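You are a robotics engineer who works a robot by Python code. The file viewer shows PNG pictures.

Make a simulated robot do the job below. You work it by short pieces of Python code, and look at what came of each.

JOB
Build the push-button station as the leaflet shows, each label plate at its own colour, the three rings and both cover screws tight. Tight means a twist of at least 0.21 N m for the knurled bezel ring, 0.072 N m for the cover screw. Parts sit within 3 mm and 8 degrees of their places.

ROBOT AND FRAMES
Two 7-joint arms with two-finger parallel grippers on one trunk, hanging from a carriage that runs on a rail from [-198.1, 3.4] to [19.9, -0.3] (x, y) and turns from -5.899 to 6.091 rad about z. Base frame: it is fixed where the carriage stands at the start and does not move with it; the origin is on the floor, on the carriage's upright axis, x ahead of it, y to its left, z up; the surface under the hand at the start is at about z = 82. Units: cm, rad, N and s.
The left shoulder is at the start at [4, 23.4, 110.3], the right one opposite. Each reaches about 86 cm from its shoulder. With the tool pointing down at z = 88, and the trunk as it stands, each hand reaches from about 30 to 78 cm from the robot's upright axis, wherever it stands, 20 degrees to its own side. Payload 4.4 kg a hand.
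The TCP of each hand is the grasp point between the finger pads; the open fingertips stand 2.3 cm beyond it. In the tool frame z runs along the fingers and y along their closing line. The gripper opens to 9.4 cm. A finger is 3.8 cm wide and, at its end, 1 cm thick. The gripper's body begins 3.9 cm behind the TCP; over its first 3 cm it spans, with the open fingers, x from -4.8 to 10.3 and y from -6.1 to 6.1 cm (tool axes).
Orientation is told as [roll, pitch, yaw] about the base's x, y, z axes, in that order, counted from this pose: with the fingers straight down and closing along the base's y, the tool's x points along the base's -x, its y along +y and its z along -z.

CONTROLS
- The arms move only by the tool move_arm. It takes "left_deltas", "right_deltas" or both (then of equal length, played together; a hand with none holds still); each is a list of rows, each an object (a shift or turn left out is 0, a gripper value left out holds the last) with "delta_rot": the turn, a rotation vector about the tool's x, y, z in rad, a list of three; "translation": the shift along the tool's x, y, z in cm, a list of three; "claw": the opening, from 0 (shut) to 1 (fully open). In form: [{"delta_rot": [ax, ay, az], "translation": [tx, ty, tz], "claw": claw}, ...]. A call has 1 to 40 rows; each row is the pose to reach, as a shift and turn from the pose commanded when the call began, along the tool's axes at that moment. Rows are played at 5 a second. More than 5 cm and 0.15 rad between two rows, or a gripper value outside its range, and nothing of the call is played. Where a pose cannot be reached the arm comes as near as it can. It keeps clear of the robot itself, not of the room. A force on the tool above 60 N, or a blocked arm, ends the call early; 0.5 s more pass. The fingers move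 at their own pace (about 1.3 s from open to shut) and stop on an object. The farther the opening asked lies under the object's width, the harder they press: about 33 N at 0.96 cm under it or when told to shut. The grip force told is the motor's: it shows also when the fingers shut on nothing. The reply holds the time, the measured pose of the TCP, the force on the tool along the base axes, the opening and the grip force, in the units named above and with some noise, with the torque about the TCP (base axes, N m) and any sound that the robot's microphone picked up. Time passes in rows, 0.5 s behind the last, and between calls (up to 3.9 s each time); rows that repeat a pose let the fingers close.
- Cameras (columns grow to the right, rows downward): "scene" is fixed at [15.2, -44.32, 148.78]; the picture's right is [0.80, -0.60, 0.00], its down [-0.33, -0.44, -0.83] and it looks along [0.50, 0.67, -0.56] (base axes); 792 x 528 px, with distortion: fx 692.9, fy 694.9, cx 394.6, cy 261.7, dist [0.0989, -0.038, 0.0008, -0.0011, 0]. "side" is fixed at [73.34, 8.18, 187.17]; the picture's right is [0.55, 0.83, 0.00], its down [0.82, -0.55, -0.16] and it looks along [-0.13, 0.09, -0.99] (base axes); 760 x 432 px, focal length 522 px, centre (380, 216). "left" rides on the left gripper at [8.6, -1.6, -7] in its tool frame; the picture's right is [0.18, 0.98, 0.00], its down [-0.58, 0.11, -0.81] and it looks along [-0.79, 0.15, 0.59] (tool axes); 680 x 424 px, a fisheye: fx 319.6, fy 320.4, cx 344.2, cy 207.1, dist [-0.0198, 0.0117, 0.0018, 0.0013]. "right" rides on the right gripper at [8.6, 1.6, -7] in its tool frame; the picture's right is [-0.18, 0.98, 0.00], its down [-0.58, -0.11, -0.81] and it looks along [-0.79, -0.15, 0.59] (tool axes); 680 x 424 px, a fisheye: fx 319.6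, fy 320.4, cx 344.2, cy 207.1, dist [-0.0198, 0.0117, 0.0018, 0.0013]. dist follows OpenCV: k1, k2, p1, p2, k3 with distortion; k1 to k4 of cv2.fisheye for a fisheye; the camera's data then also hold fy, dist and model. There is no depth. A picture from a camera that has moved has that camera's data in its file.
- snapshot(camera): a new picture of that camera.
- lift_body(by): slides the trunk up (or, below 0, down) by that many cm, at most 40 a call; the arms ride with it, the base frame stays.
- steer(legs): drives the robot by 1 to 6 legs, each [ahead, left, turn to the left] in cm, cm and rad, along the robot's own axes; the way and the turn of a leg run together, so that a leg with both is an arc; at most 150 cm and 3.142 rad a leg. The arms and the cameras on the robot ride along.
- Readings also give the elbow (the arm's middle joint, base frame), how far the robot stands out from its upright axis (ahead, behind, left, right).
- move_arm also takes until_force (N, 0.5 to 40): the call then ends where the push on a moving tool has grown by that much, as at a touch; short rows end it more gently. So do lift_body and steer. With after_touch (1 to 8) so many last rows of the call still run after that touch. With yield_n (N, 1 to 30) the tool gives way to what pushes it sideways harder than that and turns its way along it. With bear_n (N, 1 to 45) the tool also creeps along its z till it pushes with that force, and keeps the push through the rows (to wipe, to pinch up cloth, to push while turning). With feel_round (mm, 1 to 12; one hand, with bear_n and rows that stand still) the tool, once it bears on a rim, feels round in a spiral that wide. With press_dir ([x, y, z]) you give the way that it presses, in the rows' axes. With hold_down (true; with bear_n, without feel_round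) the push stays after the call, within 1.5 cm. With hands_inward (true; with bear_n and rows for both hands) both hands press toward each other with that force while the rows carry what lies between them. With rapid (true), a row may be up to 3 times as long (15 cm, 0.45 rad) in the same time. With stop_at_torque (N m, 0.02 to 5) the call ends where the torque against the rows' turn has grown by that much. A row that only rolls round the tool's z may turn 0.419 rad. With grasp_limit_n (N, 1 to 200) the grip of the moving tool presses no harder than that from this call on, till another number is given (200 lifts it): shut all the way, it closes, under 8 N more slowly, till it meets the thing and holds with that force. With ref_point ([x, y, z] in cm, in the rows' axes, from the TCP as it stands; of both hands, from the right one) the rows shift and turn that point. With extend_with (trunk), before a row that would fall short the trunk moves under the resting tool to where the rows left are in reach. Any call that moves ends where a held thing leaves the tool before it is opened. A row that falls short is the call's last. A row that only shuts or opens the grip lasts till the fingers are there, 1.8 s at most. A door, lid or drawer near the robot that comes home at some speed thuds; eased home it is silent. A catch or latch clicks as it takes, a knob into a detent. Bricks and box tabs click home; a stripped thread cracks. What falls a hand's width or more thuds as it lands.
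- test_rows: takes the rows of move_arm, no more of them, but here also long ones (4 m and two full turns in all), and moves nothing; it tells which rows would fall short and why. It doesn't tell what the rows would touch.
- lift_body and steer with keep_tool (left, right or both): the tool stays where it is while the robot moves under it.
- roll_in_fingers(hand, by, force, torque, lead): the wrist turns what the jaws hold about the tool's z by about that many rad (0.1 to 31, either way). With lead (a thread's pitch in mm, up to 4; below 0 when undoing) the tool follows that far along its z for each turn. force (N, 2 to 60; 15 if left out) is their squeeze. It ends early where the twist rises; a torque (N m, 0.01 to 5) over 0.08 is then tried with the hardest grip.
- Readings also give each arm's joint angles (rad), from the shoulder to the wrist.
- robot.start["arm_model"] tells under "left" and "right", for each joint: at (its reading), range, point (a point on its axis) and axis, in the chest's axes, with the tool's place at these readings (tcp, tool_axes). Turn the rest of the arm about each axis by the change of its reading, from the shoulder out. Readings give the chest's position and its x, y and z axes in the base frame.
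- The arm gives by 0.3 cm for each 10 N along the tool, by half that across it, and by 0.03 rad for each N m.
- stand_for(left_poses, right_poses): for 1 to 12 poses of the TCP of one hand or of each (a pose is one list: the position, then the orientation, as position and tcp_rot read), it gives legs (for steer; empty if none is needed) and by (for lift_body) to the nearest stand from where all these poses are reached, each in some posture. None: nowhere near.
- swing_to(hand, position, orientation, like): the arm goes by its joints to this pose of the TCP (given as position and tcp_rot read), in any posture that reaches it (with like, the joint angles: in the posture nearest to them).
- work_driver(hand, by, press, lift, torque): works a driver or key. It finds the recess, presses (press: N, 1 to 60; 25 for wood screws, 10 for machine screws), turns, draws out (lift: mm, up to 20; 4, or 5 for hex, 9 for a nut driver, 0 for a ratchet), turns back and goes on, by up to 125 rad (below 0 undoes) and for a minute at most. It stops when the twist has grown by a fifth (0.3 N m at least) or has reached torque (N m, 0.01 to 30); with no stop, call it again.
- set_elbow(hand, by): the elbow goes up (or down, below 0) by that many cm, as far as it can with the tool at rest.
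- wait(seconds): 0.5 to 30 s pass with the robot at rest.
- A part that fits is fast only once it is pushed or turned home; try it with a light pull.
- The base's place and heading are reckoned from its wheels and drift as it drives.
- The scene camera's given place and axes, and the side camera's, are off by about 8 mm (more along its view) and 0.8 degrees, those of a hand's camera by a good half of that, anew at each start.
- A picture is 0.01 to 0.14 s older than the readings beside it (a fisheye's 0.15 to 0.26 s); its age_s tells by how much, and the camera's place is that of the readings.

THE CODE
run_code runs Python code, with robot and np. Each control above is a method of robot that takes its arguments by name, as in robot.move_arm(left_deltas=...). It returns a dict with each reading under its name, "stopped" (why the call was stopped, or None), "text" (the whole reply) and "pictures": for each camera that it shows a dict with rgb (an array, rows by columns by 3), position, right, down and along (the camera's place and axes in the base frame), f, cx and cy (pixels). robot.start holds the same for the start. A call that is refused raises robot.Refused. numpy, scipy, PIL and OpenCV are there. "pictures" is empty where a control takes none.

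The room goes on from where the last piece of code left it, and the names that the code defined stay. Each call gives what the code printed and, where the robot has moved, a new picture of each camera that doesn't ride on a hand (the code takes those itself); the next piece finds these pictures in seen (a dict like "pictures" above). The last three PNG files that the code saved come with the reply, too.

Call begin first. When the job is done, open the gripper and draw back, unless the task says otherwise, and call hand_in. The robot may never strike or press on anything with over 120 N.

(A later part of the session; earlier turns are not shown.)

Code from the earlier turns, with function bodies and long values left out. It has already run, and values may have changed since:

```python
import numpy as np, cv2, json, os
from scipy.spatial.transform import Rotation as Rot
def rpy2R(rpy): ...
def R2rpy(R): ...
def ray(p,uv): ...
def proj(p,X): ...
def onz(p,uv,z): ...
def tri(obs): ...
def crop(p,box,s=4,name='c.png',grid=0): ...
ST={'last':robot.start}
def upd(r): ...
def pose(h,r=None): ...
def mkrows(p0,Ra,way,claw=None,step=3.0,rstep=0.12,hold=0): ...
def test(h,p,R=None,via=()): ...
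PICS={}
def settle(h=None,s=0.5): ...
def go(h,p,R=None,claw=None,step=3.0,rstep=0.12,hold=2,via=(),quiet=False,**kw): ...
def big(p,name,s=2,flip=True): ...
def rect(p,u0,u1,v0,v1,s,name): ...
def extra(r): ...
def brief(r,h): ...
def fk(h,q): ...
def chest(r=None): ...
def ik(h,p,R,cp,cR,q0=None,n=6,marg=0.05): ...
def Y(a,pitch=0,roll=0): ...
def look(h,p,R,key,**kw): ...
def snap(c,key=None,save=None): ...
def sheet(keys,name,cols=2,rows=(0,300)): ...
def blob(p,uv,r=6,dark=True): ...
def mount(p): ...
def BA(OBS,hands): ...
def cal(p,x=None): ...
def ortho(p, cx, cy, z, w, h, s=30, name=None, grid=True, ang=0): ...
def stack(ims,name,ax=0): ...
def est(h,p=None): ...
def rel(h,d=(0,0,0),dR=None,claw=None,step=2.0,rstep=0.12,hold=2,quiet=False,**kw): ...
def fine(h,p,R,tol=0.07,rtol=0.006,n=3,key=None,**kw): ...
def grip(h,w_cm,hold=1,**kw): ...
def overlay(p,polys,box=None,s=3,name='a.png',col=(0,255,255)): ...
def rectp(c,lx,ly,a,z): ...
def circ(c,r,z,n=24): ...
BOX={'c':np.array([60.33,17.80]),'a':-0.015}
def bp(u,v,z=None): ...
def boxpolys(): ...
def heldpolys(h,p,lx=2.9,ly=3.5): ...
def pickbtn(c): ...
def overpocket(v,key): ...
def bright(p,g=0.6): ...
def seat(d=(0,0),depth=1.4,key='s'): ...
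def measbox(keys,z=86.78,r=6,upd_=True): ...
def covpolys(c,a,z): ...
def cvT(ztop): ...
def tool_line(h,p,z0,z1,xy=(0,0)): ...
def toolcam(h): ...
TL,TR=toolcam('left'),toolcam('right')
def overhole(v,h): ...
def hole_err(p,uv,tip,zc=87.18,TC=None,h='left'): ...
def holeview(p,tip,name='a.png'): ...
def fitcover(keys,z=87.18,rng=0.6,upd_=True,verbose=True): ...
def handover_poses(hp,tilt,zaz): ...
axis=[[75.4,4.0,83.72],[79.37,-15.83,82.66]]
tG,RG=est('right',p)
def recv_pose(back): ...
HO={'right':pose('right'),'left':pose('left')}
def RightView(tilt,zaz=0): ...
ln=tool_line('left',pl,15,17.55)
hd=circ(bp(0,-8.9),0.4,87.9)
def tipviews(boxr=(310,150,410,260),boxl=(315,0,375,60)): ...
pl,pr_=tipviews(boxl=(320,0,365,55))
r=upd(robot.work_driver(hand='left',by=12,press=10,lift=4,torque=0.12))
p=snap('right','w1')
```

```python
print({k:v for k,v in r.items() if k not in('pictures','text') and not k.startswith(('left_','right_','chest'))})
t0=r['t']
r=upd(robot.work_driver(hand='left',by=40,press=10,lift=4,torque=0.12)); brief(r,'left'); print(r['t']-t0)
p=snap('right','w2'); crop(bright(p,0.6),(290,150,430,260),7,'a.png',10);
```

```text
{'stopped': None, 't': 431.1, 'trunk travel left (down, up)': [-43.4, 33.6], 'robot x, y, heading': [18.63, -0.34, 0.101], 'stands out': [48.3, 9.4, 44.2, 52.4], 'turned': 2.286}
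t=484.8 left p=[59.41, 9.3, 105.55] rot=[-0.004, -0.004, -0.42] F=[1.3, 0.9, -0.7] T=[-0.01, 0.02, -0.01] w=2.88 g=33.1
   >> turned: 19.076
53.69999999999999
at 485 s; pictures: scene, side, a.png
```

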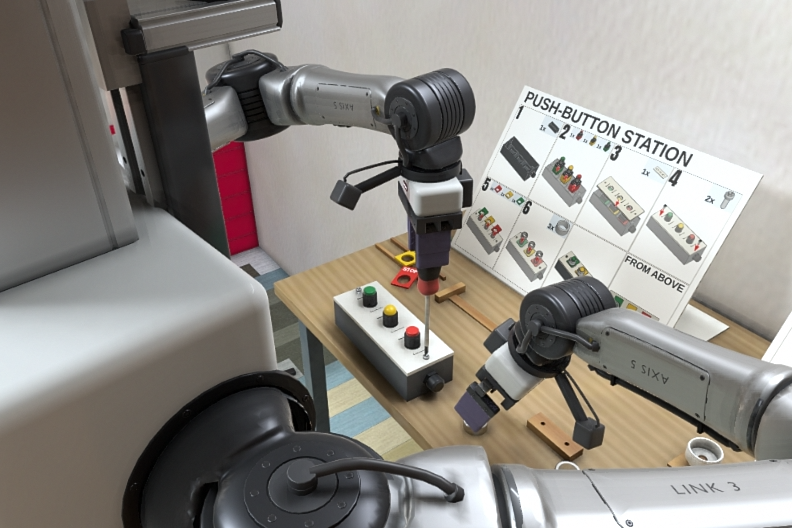

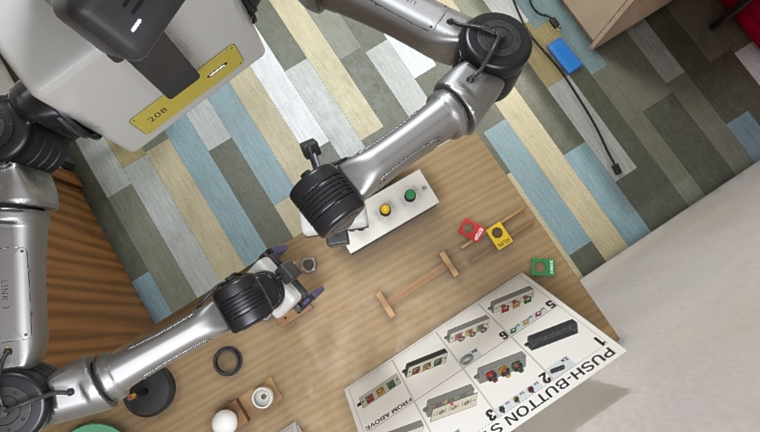

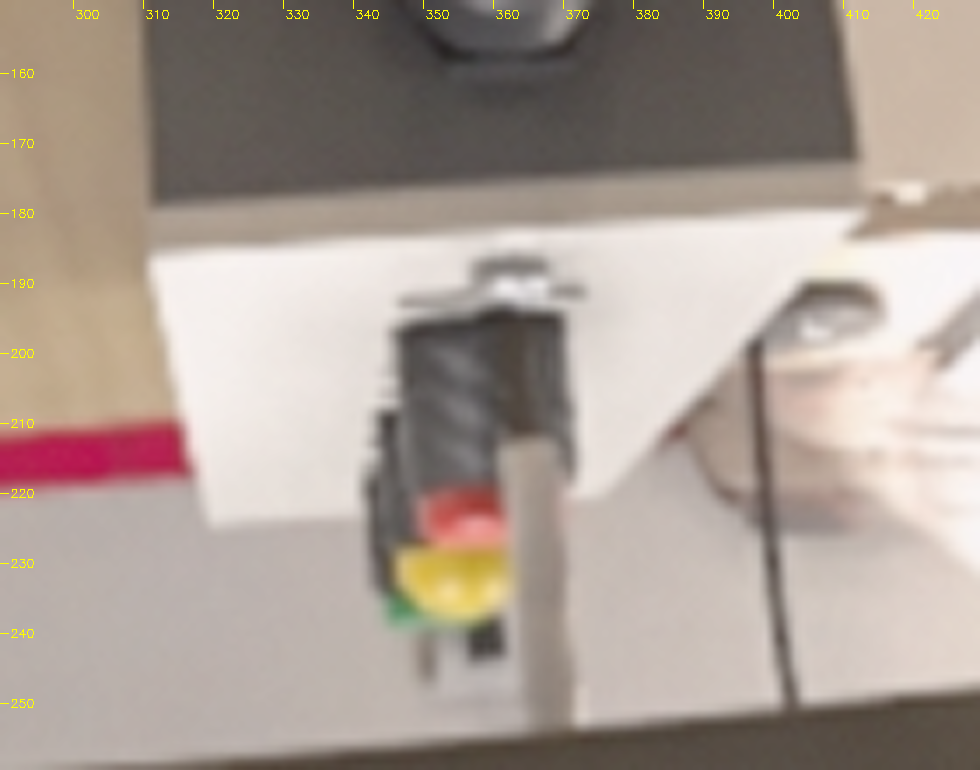

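```python
t0=r['t']
r=upd(robot.work_driver(hand='left',by=20,press=12,lift=4,torque=0.12)); brief(r,'left'); print(r['t']-t0, r['stopped'])
p=snap('right','w3'); crop(bright(p,0.6),(290,150,430,260),7,'a.png',10);
```

```text
t=514.1 left p=[59.13, 9.42, 105.0] rot=[-0.003, -0.003, 2.029] F=[0.1, 0.0, 0.1] T=[0.0, 0.02, -0.03] w=2.88 g=32.5
   >> turned: 7.069 | stopped: the twist has grown
29.30000000000001 the twist has grown
at 514 s; pictures: scene, side, a.png
```

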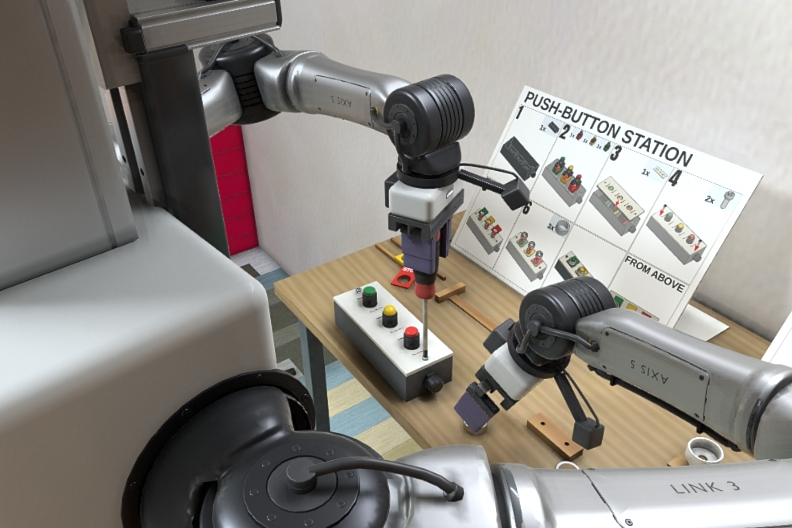

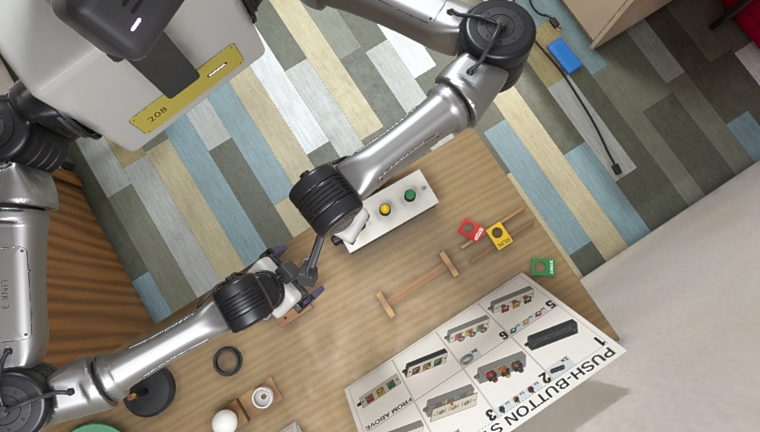

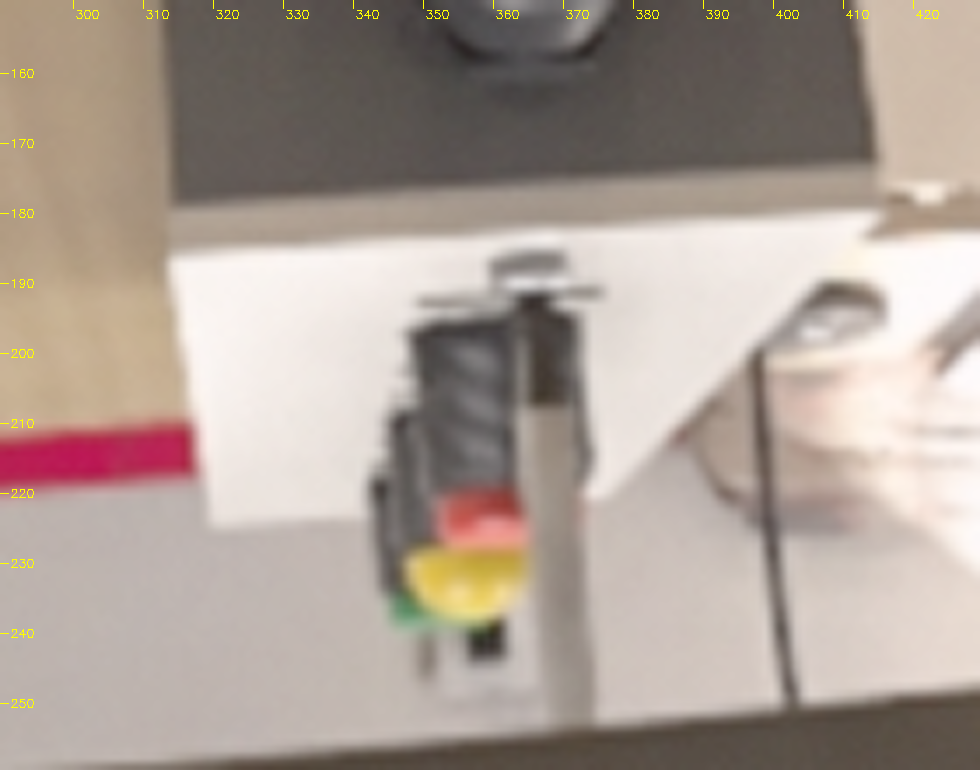

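```python
def torq(h,n=6):
    T=[];F=[]
    for i in range(n):
        r=settle(); T.append(r[h+'_ft_torque']); F.append(r[h+'_mean force'])
    return np.mean(T,0),np.mean(F,0)
print('before',*torq('left'))
TIP=[0.15,0.2,17.6]
r=upd(robot.move_arm(left_deltas=[{}]*6,bear_n=10,hold_down=True)); brief(r,'left')
T0,F0=torq('left'); print('pressed',T0,F0)
for i in range(8):
    r=upd(robot.move_arm(left_deltas=[{'delta_rot':[0,0,0.02*k]} for k in(1,2,2)],ref_point=TIP,bear_n=10,hold_down=True)); 
    T,F=torq('left',4); print(i,r['left_position'],r['left_tcp_rot'],r['left_ft_torque'],T,F,r['stopped'])
    if T[2]-T0[2]>0.10: break
```

```text
before [-0.01   0.002 -0.003] [ 0.007  0.147 -0.012]
t=518.9 left p=[59.09, 9.4, 105.0] rot=[-0.004, -0.004, 2.025] F=[-0.4, 0.0, 6.6] T=[0.06, 0.06, 0.0] w=2.88 g=33.2 mF=[-0.88, 0.25, 8.12]
   >> left joints allow a turn about the tool's z of: [3.316, -2.618]
pressed [0.015 0.152 0.018] [-0.885  0.075  9.088]
0 [59.2, 9.38, 104.99] [0.003, -0.005, 1.992] [0.02, 0.09, 0.05] [0.017 0.12  0.007] [-0.647  0.043  9.295] None
1 [59.29, 9.5, 105.08] [0.002, 0.002, 1.956] [-0.06, 0.04, 0.11] [0.015 0.08  0.103] [-0.438  0.238  9.037] None
2 [59.23, 9.4, 104.95] [0.0, -0.002, 1.911] [0.04, 0.16, 0.17] [0.022 0.135 0.115] [-0.988  0.13   8.98 ] None
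3 [59.29, 9.5, 104.97] [0.005, -0.003, 1.872] [0.0, 0.14, 0.15] [0.01  0.145 0.117] [-1.108  0.113  8.832] None
4 [59.2, 9.43, 104.89] [0.007, -0.007, 1.839] [0.01, 0.15, 0.11] [0.005 0.14  0.115] [-0.648  0.025  8.672] None
5 [59.3, 9.37, 104.99] [-0.002, -0.001, 1.794] [0.08, 0.09, 0.15] [0.048 0.112 0.135] [-0.655  0.273  8.537] None
at 540 s; pictures: scene, side
```

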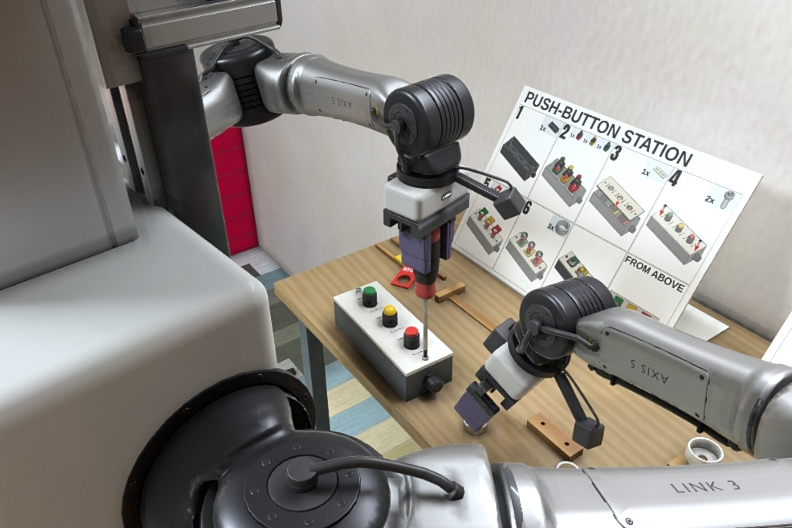

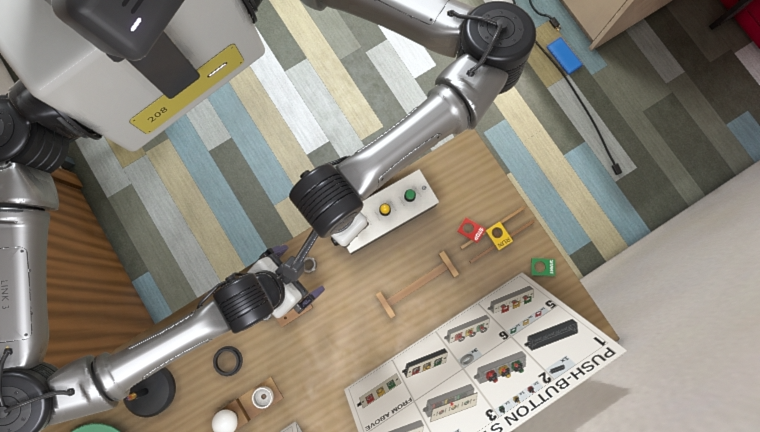

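```python
r=upd(robot.move_arm(left_deltas=[{'delta_rot':[0,0,-0.03]}]*2+[{'delta_rot':[0,0,-0.03],'translation':[0,0,-z]} for z in(0.3,0.6,1,2,3,4,4)],ref_point=TIP)); brief(r,'left')
go('left',[60.2,26.9,110],Y(1.57),step=2.5,quiet=True)
p=snap('left','u0'); 
go('left',[60.2,26.9,110],Y(0.0),step=2.5,quiet=True)
p=snap('left','u1'); 
BOX['c']=np.array([59.85,18.2]); BOX['a']=-0.06
fitcover(['u1'],rng=0.7,upd_=False)
a=crop(PICS['u0'],(290,0,400,70),6,None,10); b=crop(PICS['u1'],(290,0,400,70),6,None,10); stack([a,b],'a.png',1)
print(est('left',PICS['u0'])[0],est('left',PICS['u1'])[0])
```

```text
t=542.3 left p=[59.12, 9.12, 108.57] rot=[-0.003, -0.004, 1.818] F=[-0.6, 0.3, -1.0] T=[-0.01, 0.0, 0.01] w=2.88 g=32.8
   >> left joints allow a turn about the tool's z of: [3.142, -3.491]
u1 [59.809 18.112 -0.066  0.     0.049] 48 0.014
[ 60.272  27.129 109.858] [ 59.99   26.791 110.083]
at 548 s; pictures: scene, side, a.png
```

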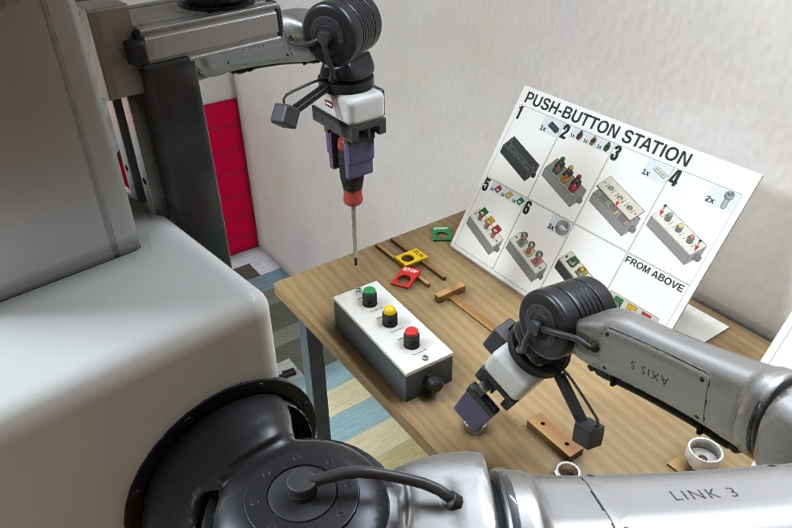

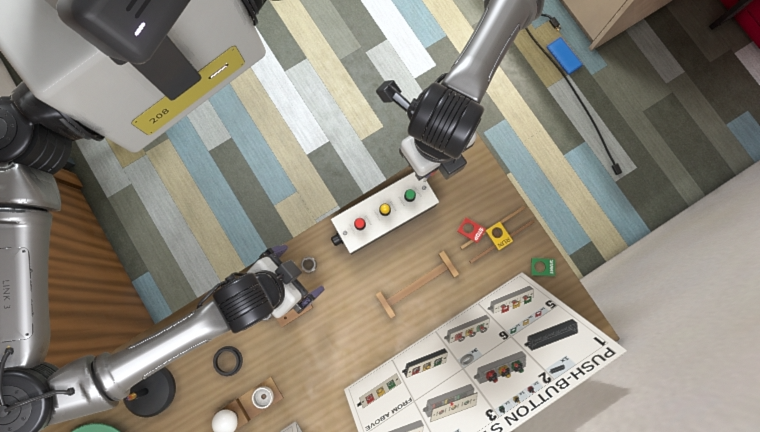

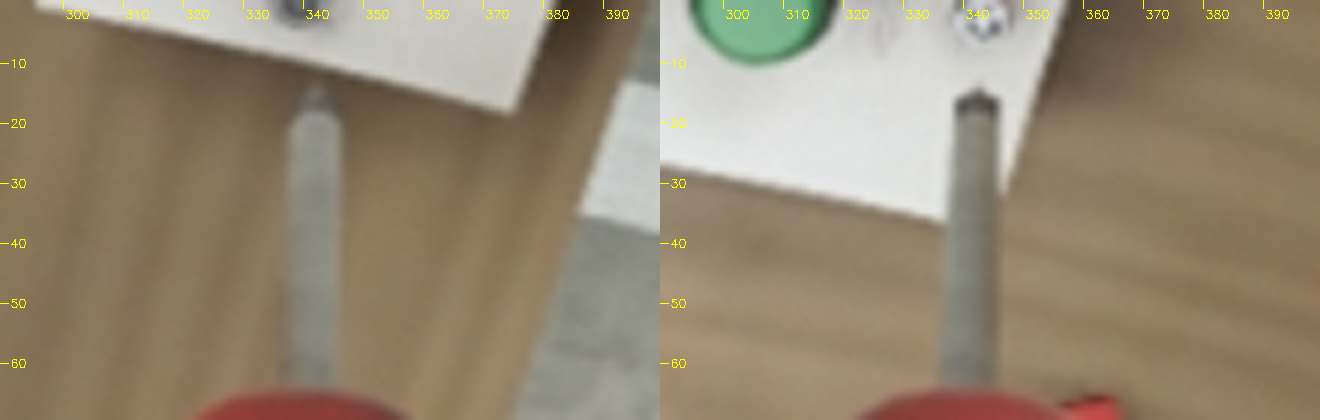

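```python
TIP=onz(TL,[(342.3,14.2)],17.55)[0]; print('tip',TIP)
BOX['c']=np.array([59.81,18.13]); BOX['a']=-0.066
HD=bp(0,8.9,87.9); print(HD)
ims=[]
for yaw,key in((1.57,'u2'),(0.0,'u3')):
    tg=HD+[0,0,0.9]-Y(yaw)@TIP
    go('left',tg+[0,0,0.5],Y(yaw),step=1.5,quiet=True)
    p=fine('left',tg,Y(yaw),n=1,tol=0.12,key=key,until_force=3)
    t,R=est('left',p); T=t+R@TIP; print(T)
    ims.append(overlay(p,[circ(T,0.4,87.9)],(320,0,365,40),14,None))
stack(ims,'a.png',1)
```

```text
tip [ 0.195  0.031 17.55 ]
[60.397 27.011 87.9  ]
fine 1 err [-0.066  0.096 -0.029] [-0.002 -0.002  0.004]
[60.426 26.947 88.829]
fine 1 err [ 0.136 -0.186  0.06 ] [0.002 0.003 0.003]
[60.31  27.156 88.74 ]
at 557 s; pictures: scene, side, a.png
```

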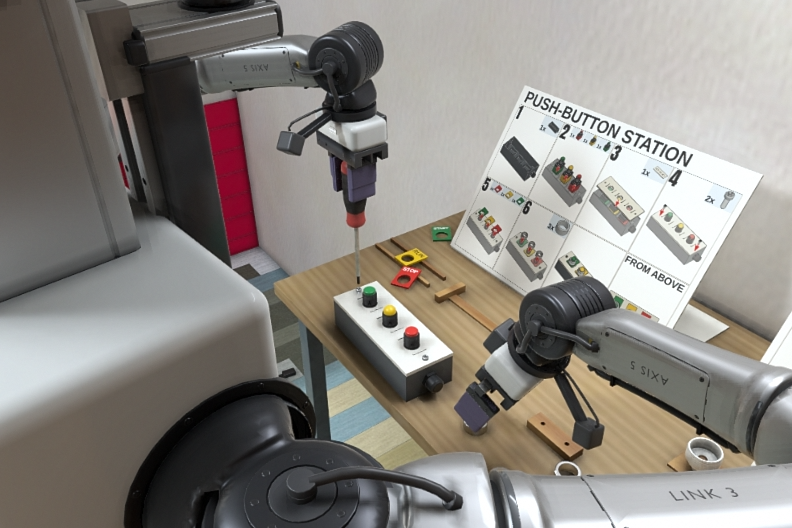

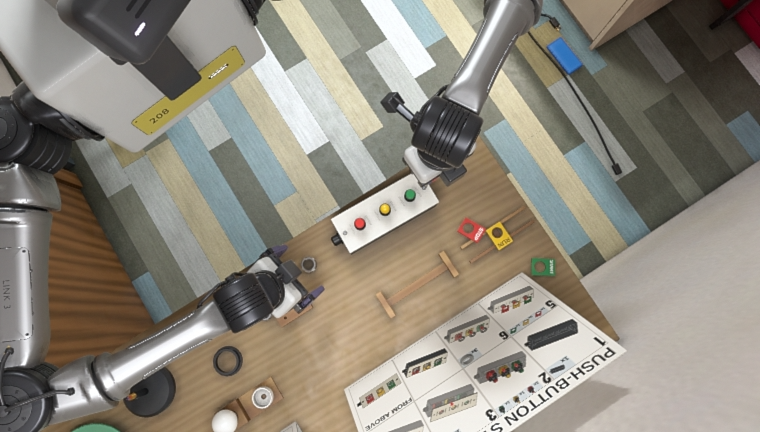

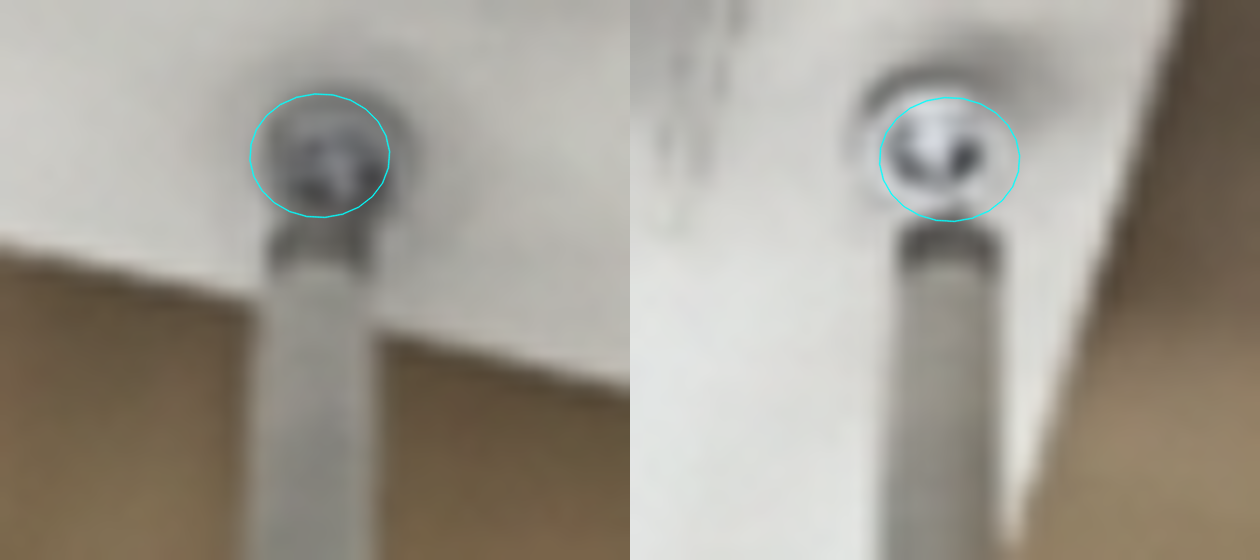

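```python
rel('left',(-0.03,-0.09,-0.3),step=0.4,hold=3,quiet=True)
t0=ST['last']['t']
r=upd(robot.work_driver(hand='left',by=20,press=11,lift=4,torque=0.12)); brief(r,'left'); print(r['t']-t0, r['stopped'])
p=snap('left','w4'); crop(p,(300,0,390,60),10,'a.png',10);
```

```text
t=618.7 left p=[60.16, 27.05, 105.79] rot=[-0.005, -0.011, -0.267] F=[-0.5, -0.5, -1.2] T=[0.0, 0.04, 0.01] w=2.89 g=33.0
   >> turned: 10.018
61.200000000000045 None
at 619 s; pictures: scene, side, a.png
```

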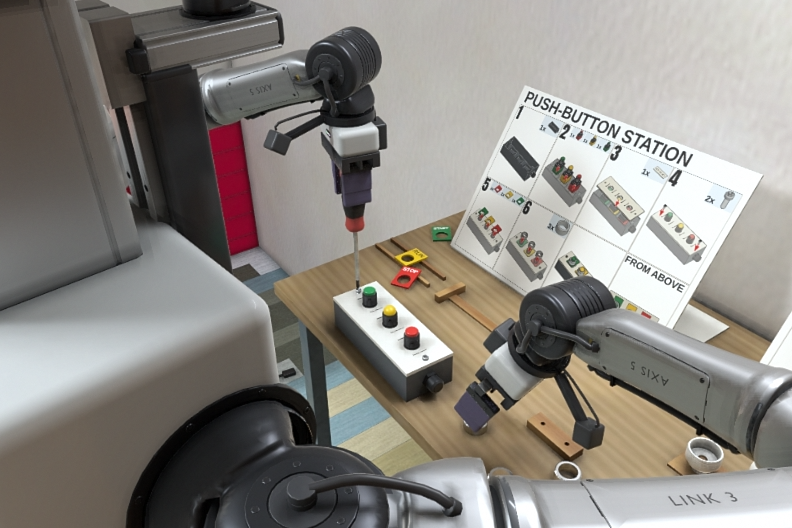

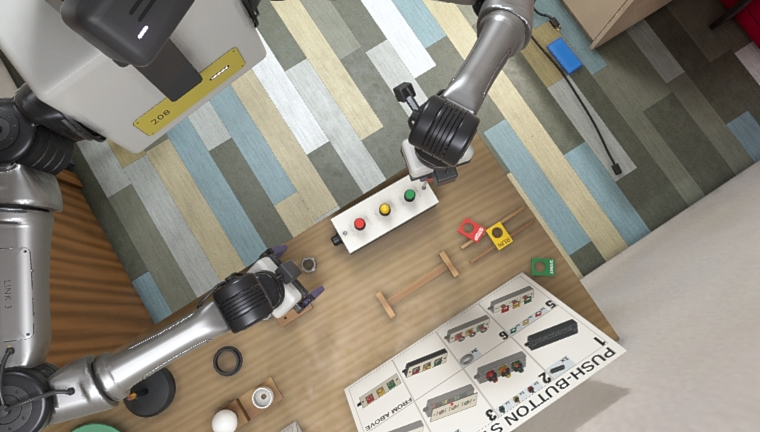

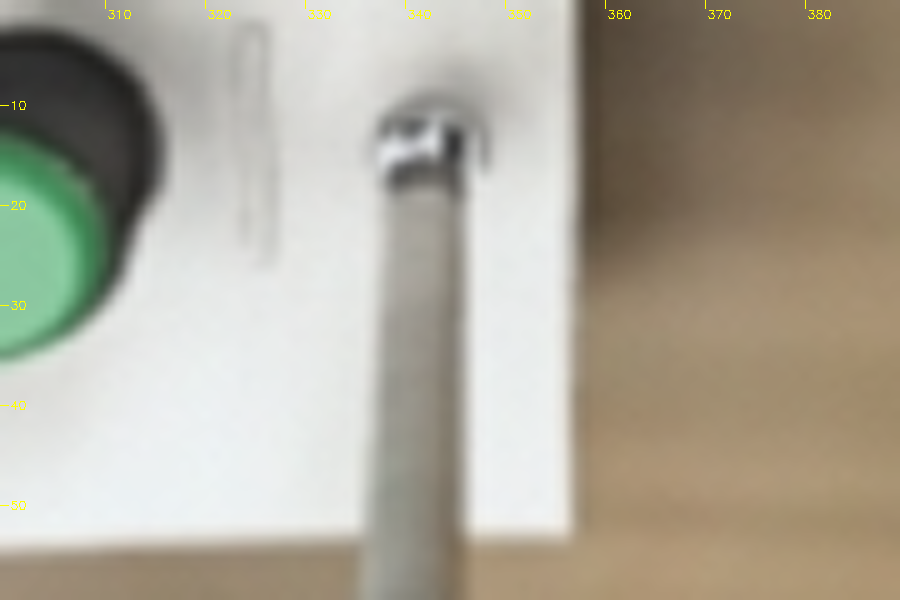

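```python
t0=ST['last']['t']
r=upd(robot.work_driver(hand='left',by=25,press=12,lift=4,torque=0.12)); brief(r,'left'); print(r['t']-t0, r['stopped'])
p=snap('left','w5'); crop(p,(300,0,390,60),8,'a.png',10);
```

```text
t=664.0 left p=[60.05, 27.06, 105.59] rot=[-0.003, -0.007, -0.114] F=[-0.1, 0.1, -2.0] T=[-0.02, 0.01, 0.01] w=2.89 g=33.1
   >> turned: 13.753
45.299999999999955 None
at 664 s; pictures: scene, side, a.png
```

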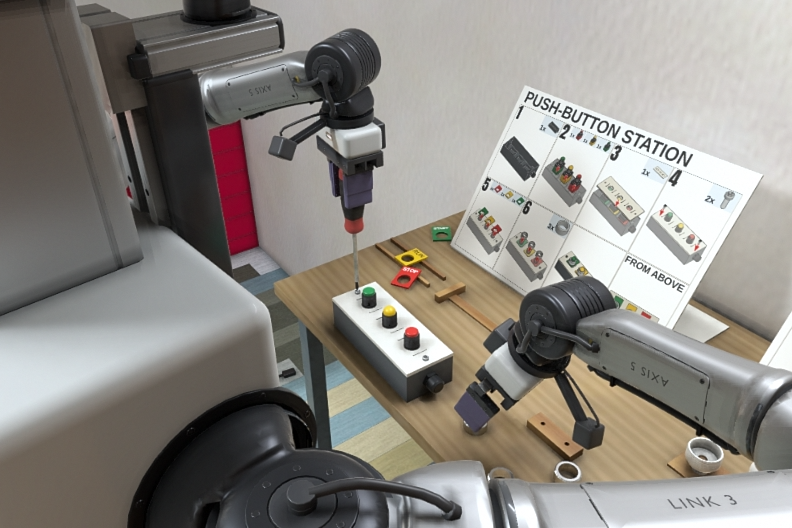

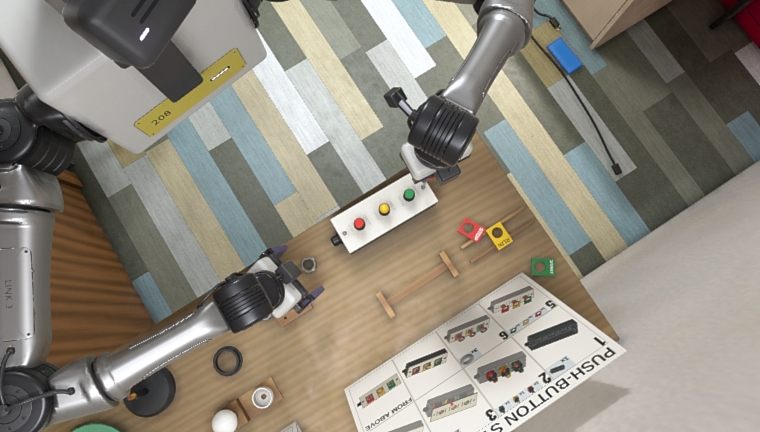

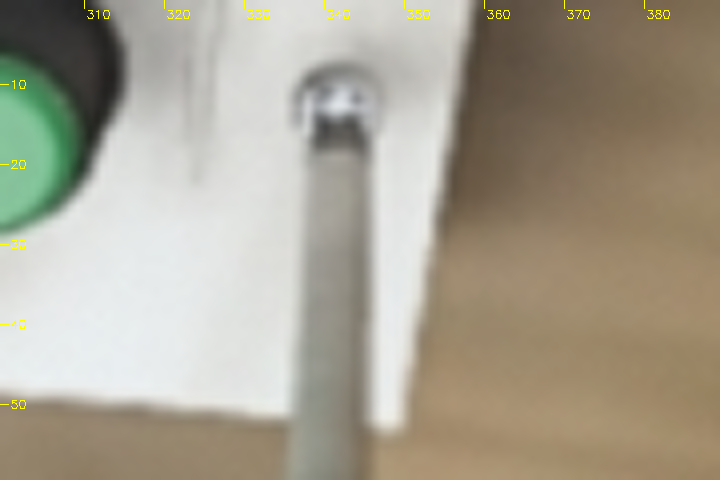

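```python
t0=ST['last']['t']
r=upd(robot.work_driver(hand='left',by=14,press=12,lift=4,torque=0.12)); brief(r,'left'); print(r['t']-t0, r['stopped'])
p=snap('left','w6'); crop(p,(300,0,390,60),8,'a.png',10);
```

```text
t=704.7 left p=[59.83, 26.8, 105.0] rot=[-0.005, -0.014, 2.067] F=[-0.2, 0.2, 0.1] T=[0.02, -0.07, 0.0] w=2.89 g=33.3
   >> turned: 10.647 | stopped: the twist has grown
40.700000000000045 the twist has grown
at 705 s; pictures: scene, side, a.png
```

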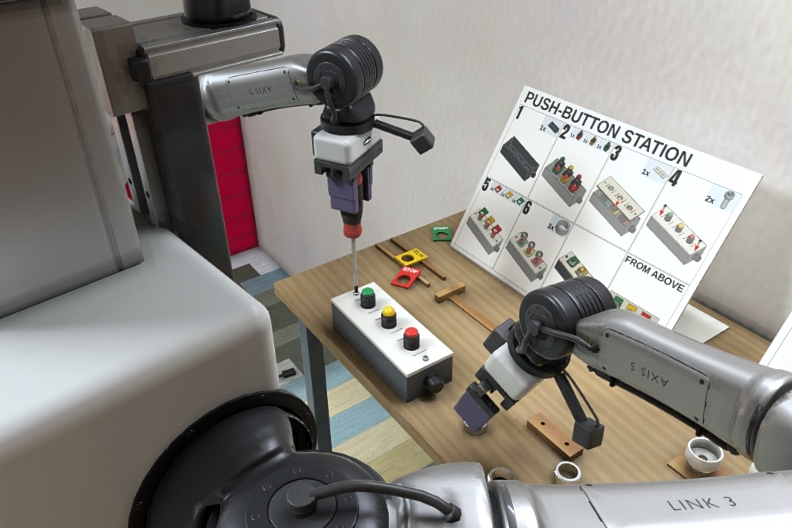

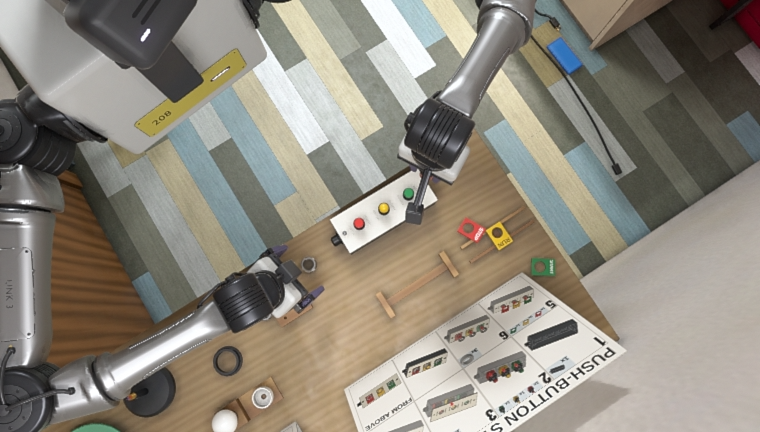

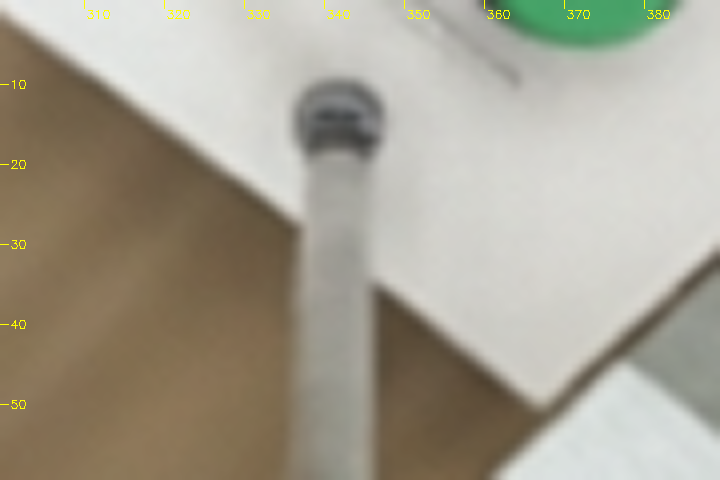

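```python
TIP=[0.2,0.0,17.55]
r=upd(robot.move_arm(left_deltas=[{}]*6,bear_n=10,hold_down=True)); brief(r,'left')
T0,F0=torq('left'); print('pressed',T0,F0)
for i in range(8):
    r=upd(robot.move_arm(left_deltas=[{'delta_rot':[0,0,0.02*k]} for k in(1,2,2)],ref_point=TIP,bear_n=10,hold_down=True)); 
    T,F=torq('left',5); print(i,r['left_position'],r['left_tcp_rot'],r['left_ft_torque'],T,F,r['stopped'])
    if T[2]>0.118: break
```

```text
t=706.1 left p=[59.83, 26.82, 104.93] rot=[0.0, -0.009, 2.066] F=[-0.6, -0.3, 9.5] T=[0.01, 0.1, 0.0] w=2.89 g=33.2 mF=[-0.64, -0.09, 8.59]
   >> left joints allow a turn about the tool's z of: [2.967, -2.967]
pressed [ 0.013  0.123 -0.005] [-0.582 -0.042  9.217]
0 [60.06, 26.96, 105.09] [0.003, -0.013, 2.029] [-0.04, 0.16, 0.01] [-0.004  0.132  0.032] [-0.738 -0.016  9.054] None
1 [59.87, 26.86, 105.0] [-0.001, -0.015, 1.992] [0.03, 0.13, 0.13] [0.06  0.108 0.122] [-0.538  0.484  9.194] None
at 716 s; pictures: scene, side
```

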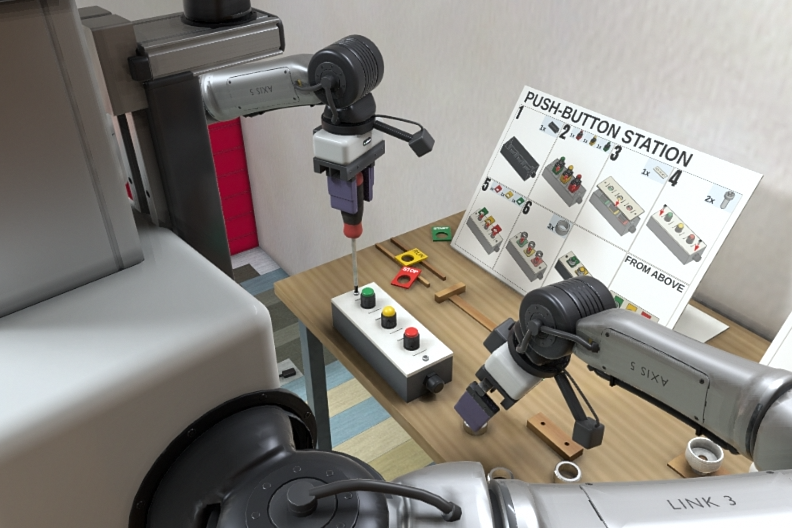

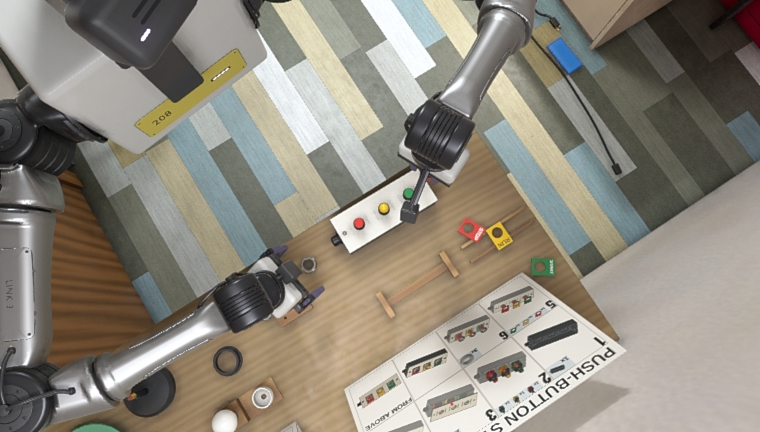

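```python
r=upd(robot.move_arm(left_deltas=[{'delta_rot':[0,0,-0.03]}]*2+[{'delta_rot':[0,0,-0.03],'translation':[0,0,-z]} for z in(0.3,0.6,1,2,3,4,5,6,6)],ref_point=TIP)); brief(r,'left')
go('right',[62,-10,98],RightView(0.45,0.2),quiet=True,hold=0)
go('right',[65,-14,106],RightView(0.6,0.2),claw=0.6,quiet=True)
go('left',[60.5,20,111],Y(0.2),quiet=True,hold=0)
tl,Rl_=HO['left']
go('left',tl,Rl_,via=[(tl+[0,2,4],Rl_)],rstep=0.1,step=2)
fine('left',tl,Rl_,n=1,tol=0.15)
tr,Rr_=HO['right']
go('right',tr-Rr_[:,2]*8,Rr_,step=2)
p=snap('right','dr8'); pl=snap('left','dr9')
overlay(p,[tool_line('left',pl,-2.7,17.5,(0.15,0)),tool_line('right',p,0,9.3)],(180,0,520,280),3,'b.png');
```

```text
t=718.2 left p=[59.63, 26.73, 110.54] rot=[-0.001, -0.016, 2.011] F=[0.5, -0.4, -0.2] T=[0.02, 0.0, -0.02] w=2.89 g=33.8
   >> left joints allow a turn about the tool's z of: [2.967, -3.142]
t=727.1 left p=[61.76, 8.17, 105.11] rot=[-0.765, -0.005, 0.19] F=[-0.1, 0.6, -1.1] T=[0.06, 0.03, 0.02] w=2.89 g=33.2 mF=[0.22, -0.22, -1.16]
   >> left joints allow a turn about the tool's z of: [1.222, -4.712]
fine 1 err [-0.161  0.064 -0.118] [ 0.    -0.002 -0.001]
t=729.9 right p=[63.99, -1.12, 108.88] rot=[0.005, -0.747, 1.771] F=[-0.9, 0.0, 0.7] T=[-0.02, 0.02, -0.01] w=5.67 g=0.1 mF=[0.1, 0.62, -0.29]
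   >> right joints allow a turn about the tool's z of: [1.396, -5.76]
at 730 s; pictures: scene, side, b.png
```

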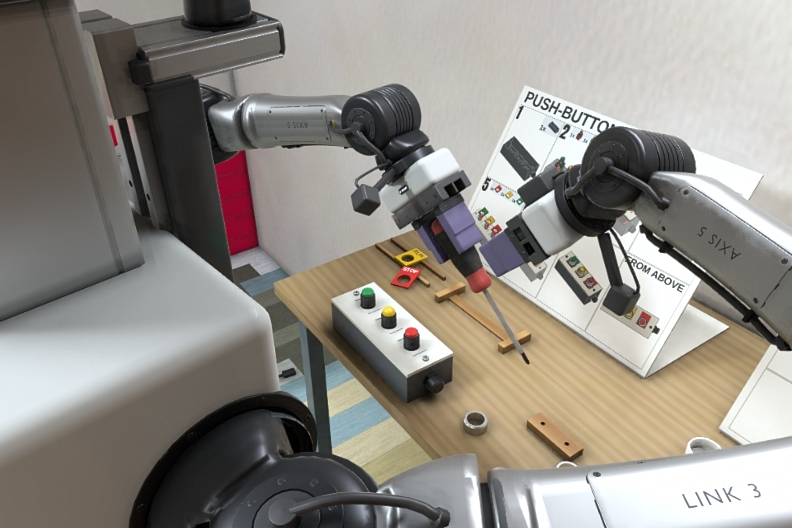

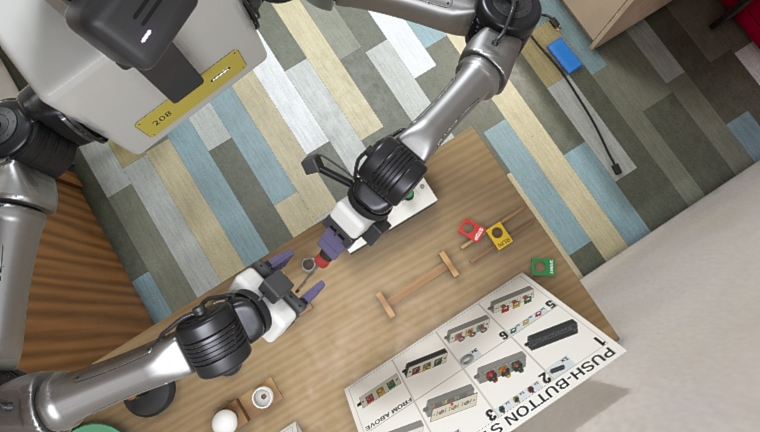

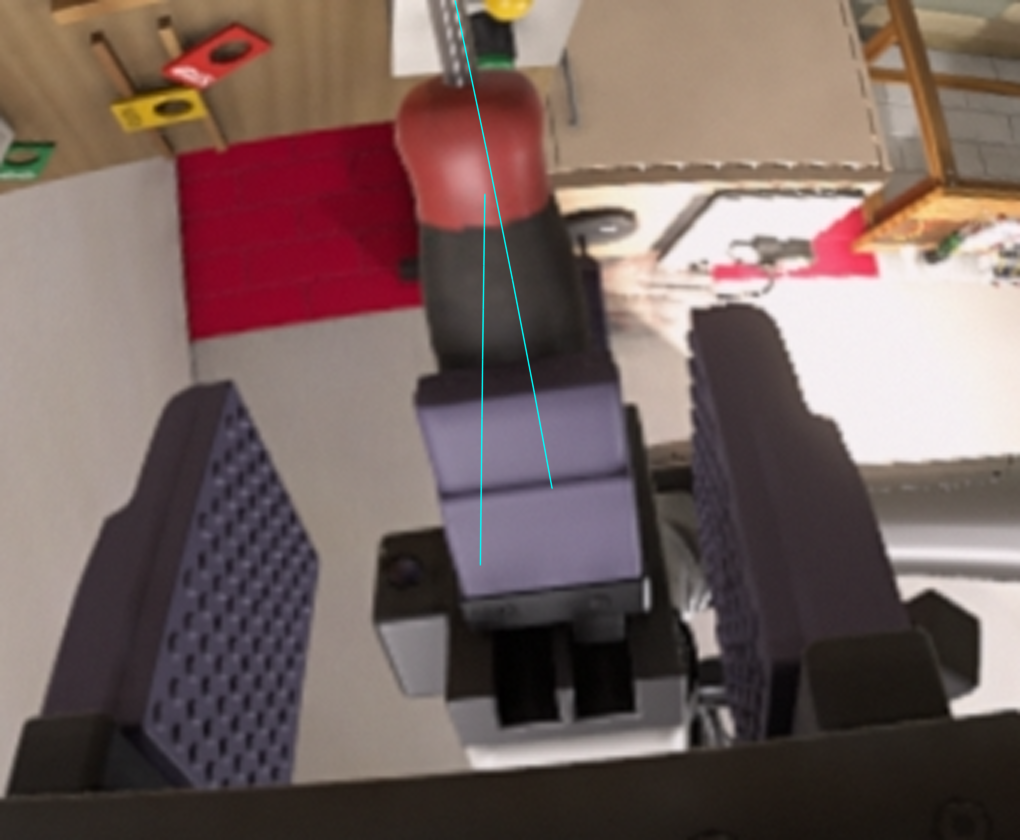

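```python
go('right',tr-Rr_[:,2]*1.5,Rr_,step=1.2,until_force=5,quiet=True)
go('right',tr,Rr_,step=0.6,until_force=5)
fine('right',tr,Rr_,n=1,tol=0.15,rtol=0.01)
r=grip('right',0,grasp_limit_n=200,hold=2); brief(r,'left')
assert 2.8<r['right_gripper_width']<3.3
grip('left',4.7)
t,R=pose('left')
go('left',t-R[:,2]*10,R,step=1.5)
p=snap('right','dr10')
a=overlay(PICS['dr2'],[],(180,0,520,260),2,None); b=overlay(p,[],(180,0,520,260),2,None); stack([a,b],'a.png',1)
```

```text
t=734.2 right p=[62.76, 3.85, 102.82] rot=[-0.002, -0.743, 1.767] F=[1.3, -0.5, -0.3] T=[0.01, 0.01, 0.04] w=5.67 g=0.1 mF=[-0.27, -0.19, 0.23]
   >> right joints allow a turn about the tool's z of: [1.571, -5.76]
fine 0 err [-0.006  0.016  0.033] [0.003 0.003 0.006]
t=735.6 right p=[62.81, 3.87, 102.81] rot=[-0.009, -0.745, 1.771] F=[2.7, 0.6, -0.2] T=[0.0, -0.04, -0.03] w=3.09 g=32.7 mF=[1.27, 0.54, 0.13]
   >> right joints allow a turn about the tool's z of: [1.571, -5.76]
t=735.6 left p=[62.0, 8.16, 105.76] rot=[-0.772, 0.004, 0.187] F=[-3.0, -0.6, -0.2] T=[0.01, 0.08, -0.07] w=2.89 g=32.9 mF=[-1.46, -0.62, -0.85]
   >> right joints allow a turn about the tool's z of: [1.571, -5.76]
t=736.8 left p=[62.01, 8.32, 105.9] rot=[-0.772, 0.003, 0.191] F=[0.7, 0.4, 0.6] T=[-0.01, 0.0, 0.03] w=4.71 g=0.0 mF=[-0.99, -0.53, -0.32]
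   >> left joints allow a turn about the tool's z of: [1.222, -4.712]
t=738.7 left p=[60.81, 15.18, 113.11] rot=[-0.775, 0.004, 0.186] F=[0.4, 0.1, 0.2] T=[0.01, 0.02, -0.02] w=4.71 g=0.1 mF=[-0.36, 0.43, -0.32]
   >> left joints allow a turn about the tool's z of: [1.222, -5.76]
at 739 s; pictures: scene, side, a.png
```

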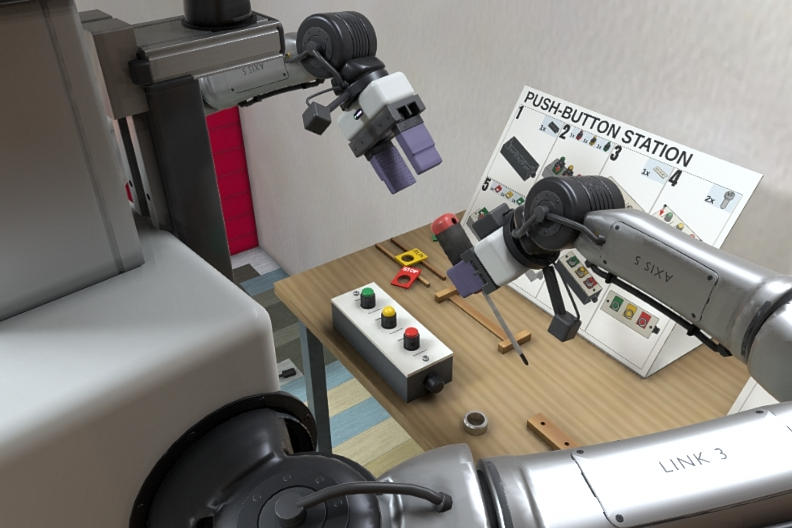

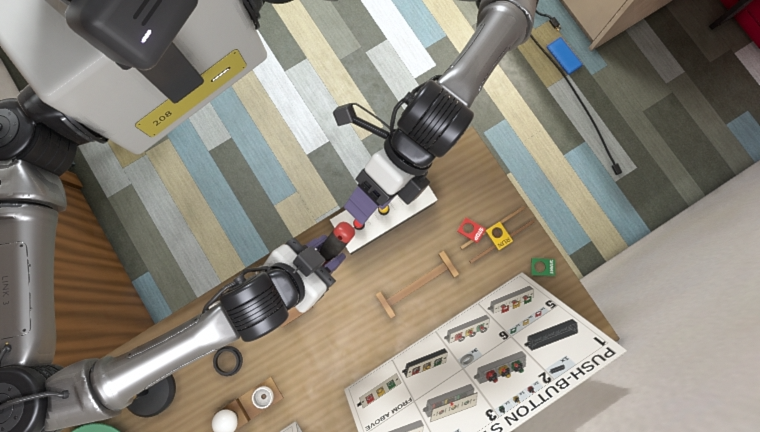

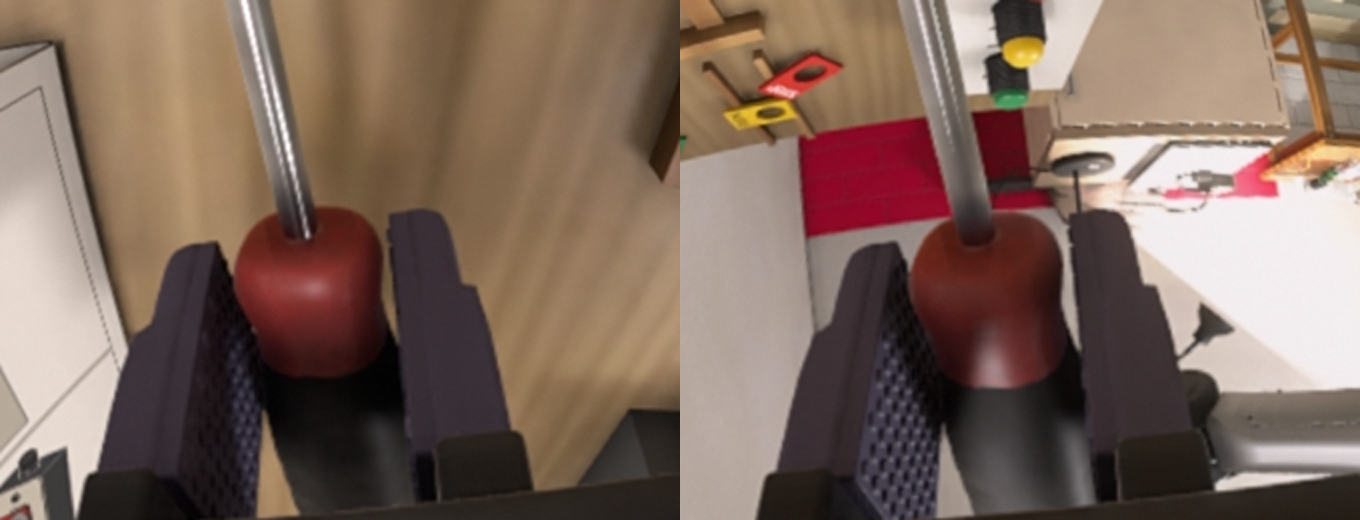

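```python
go('left',[60,30,110],Y(0),claw=1.0,quiet=True)
go('right',[70,-1,101],RG,rstep=0.1,quiet=True,hold=0)
go('right',tG+[0,0,8],RG,quiet=True)
go('right',tG+[0,0,1.2],RG,step=1.2,until_force=4,quiet=True)
fine('right',tG+[0,0,1.0],RG,n=1,tol=0.2,rtol=0.01)
r=rel('right',(0,0,-1.3),step=0.12,until_force=2.5,hold=0)
p=snap('right','dr11'); print(est('right',p)[0],tG)
overlay(p,[axis],(180,0,520,260),2,'a.png');
```

```text
fine 1 err [-0.005 -0.024 -0.133] [ 0.002 -0.001 -0.001]
t=751.4 right p=[77.1, -3.71, 84.58] rot=[0.006, 0.003, 1.774] F=[0.5, 0.6, 0.3] T=[0.01, 0.02, -0.01] w=3.05 g=33.0
   >> right joints allow a turn about the tool's z of: [0.524, -5.411]
[77.134 -3.754 84.63 ] [77.028 -3.689 84.742]
at 751 s; pictures: scene, side, a.png
```

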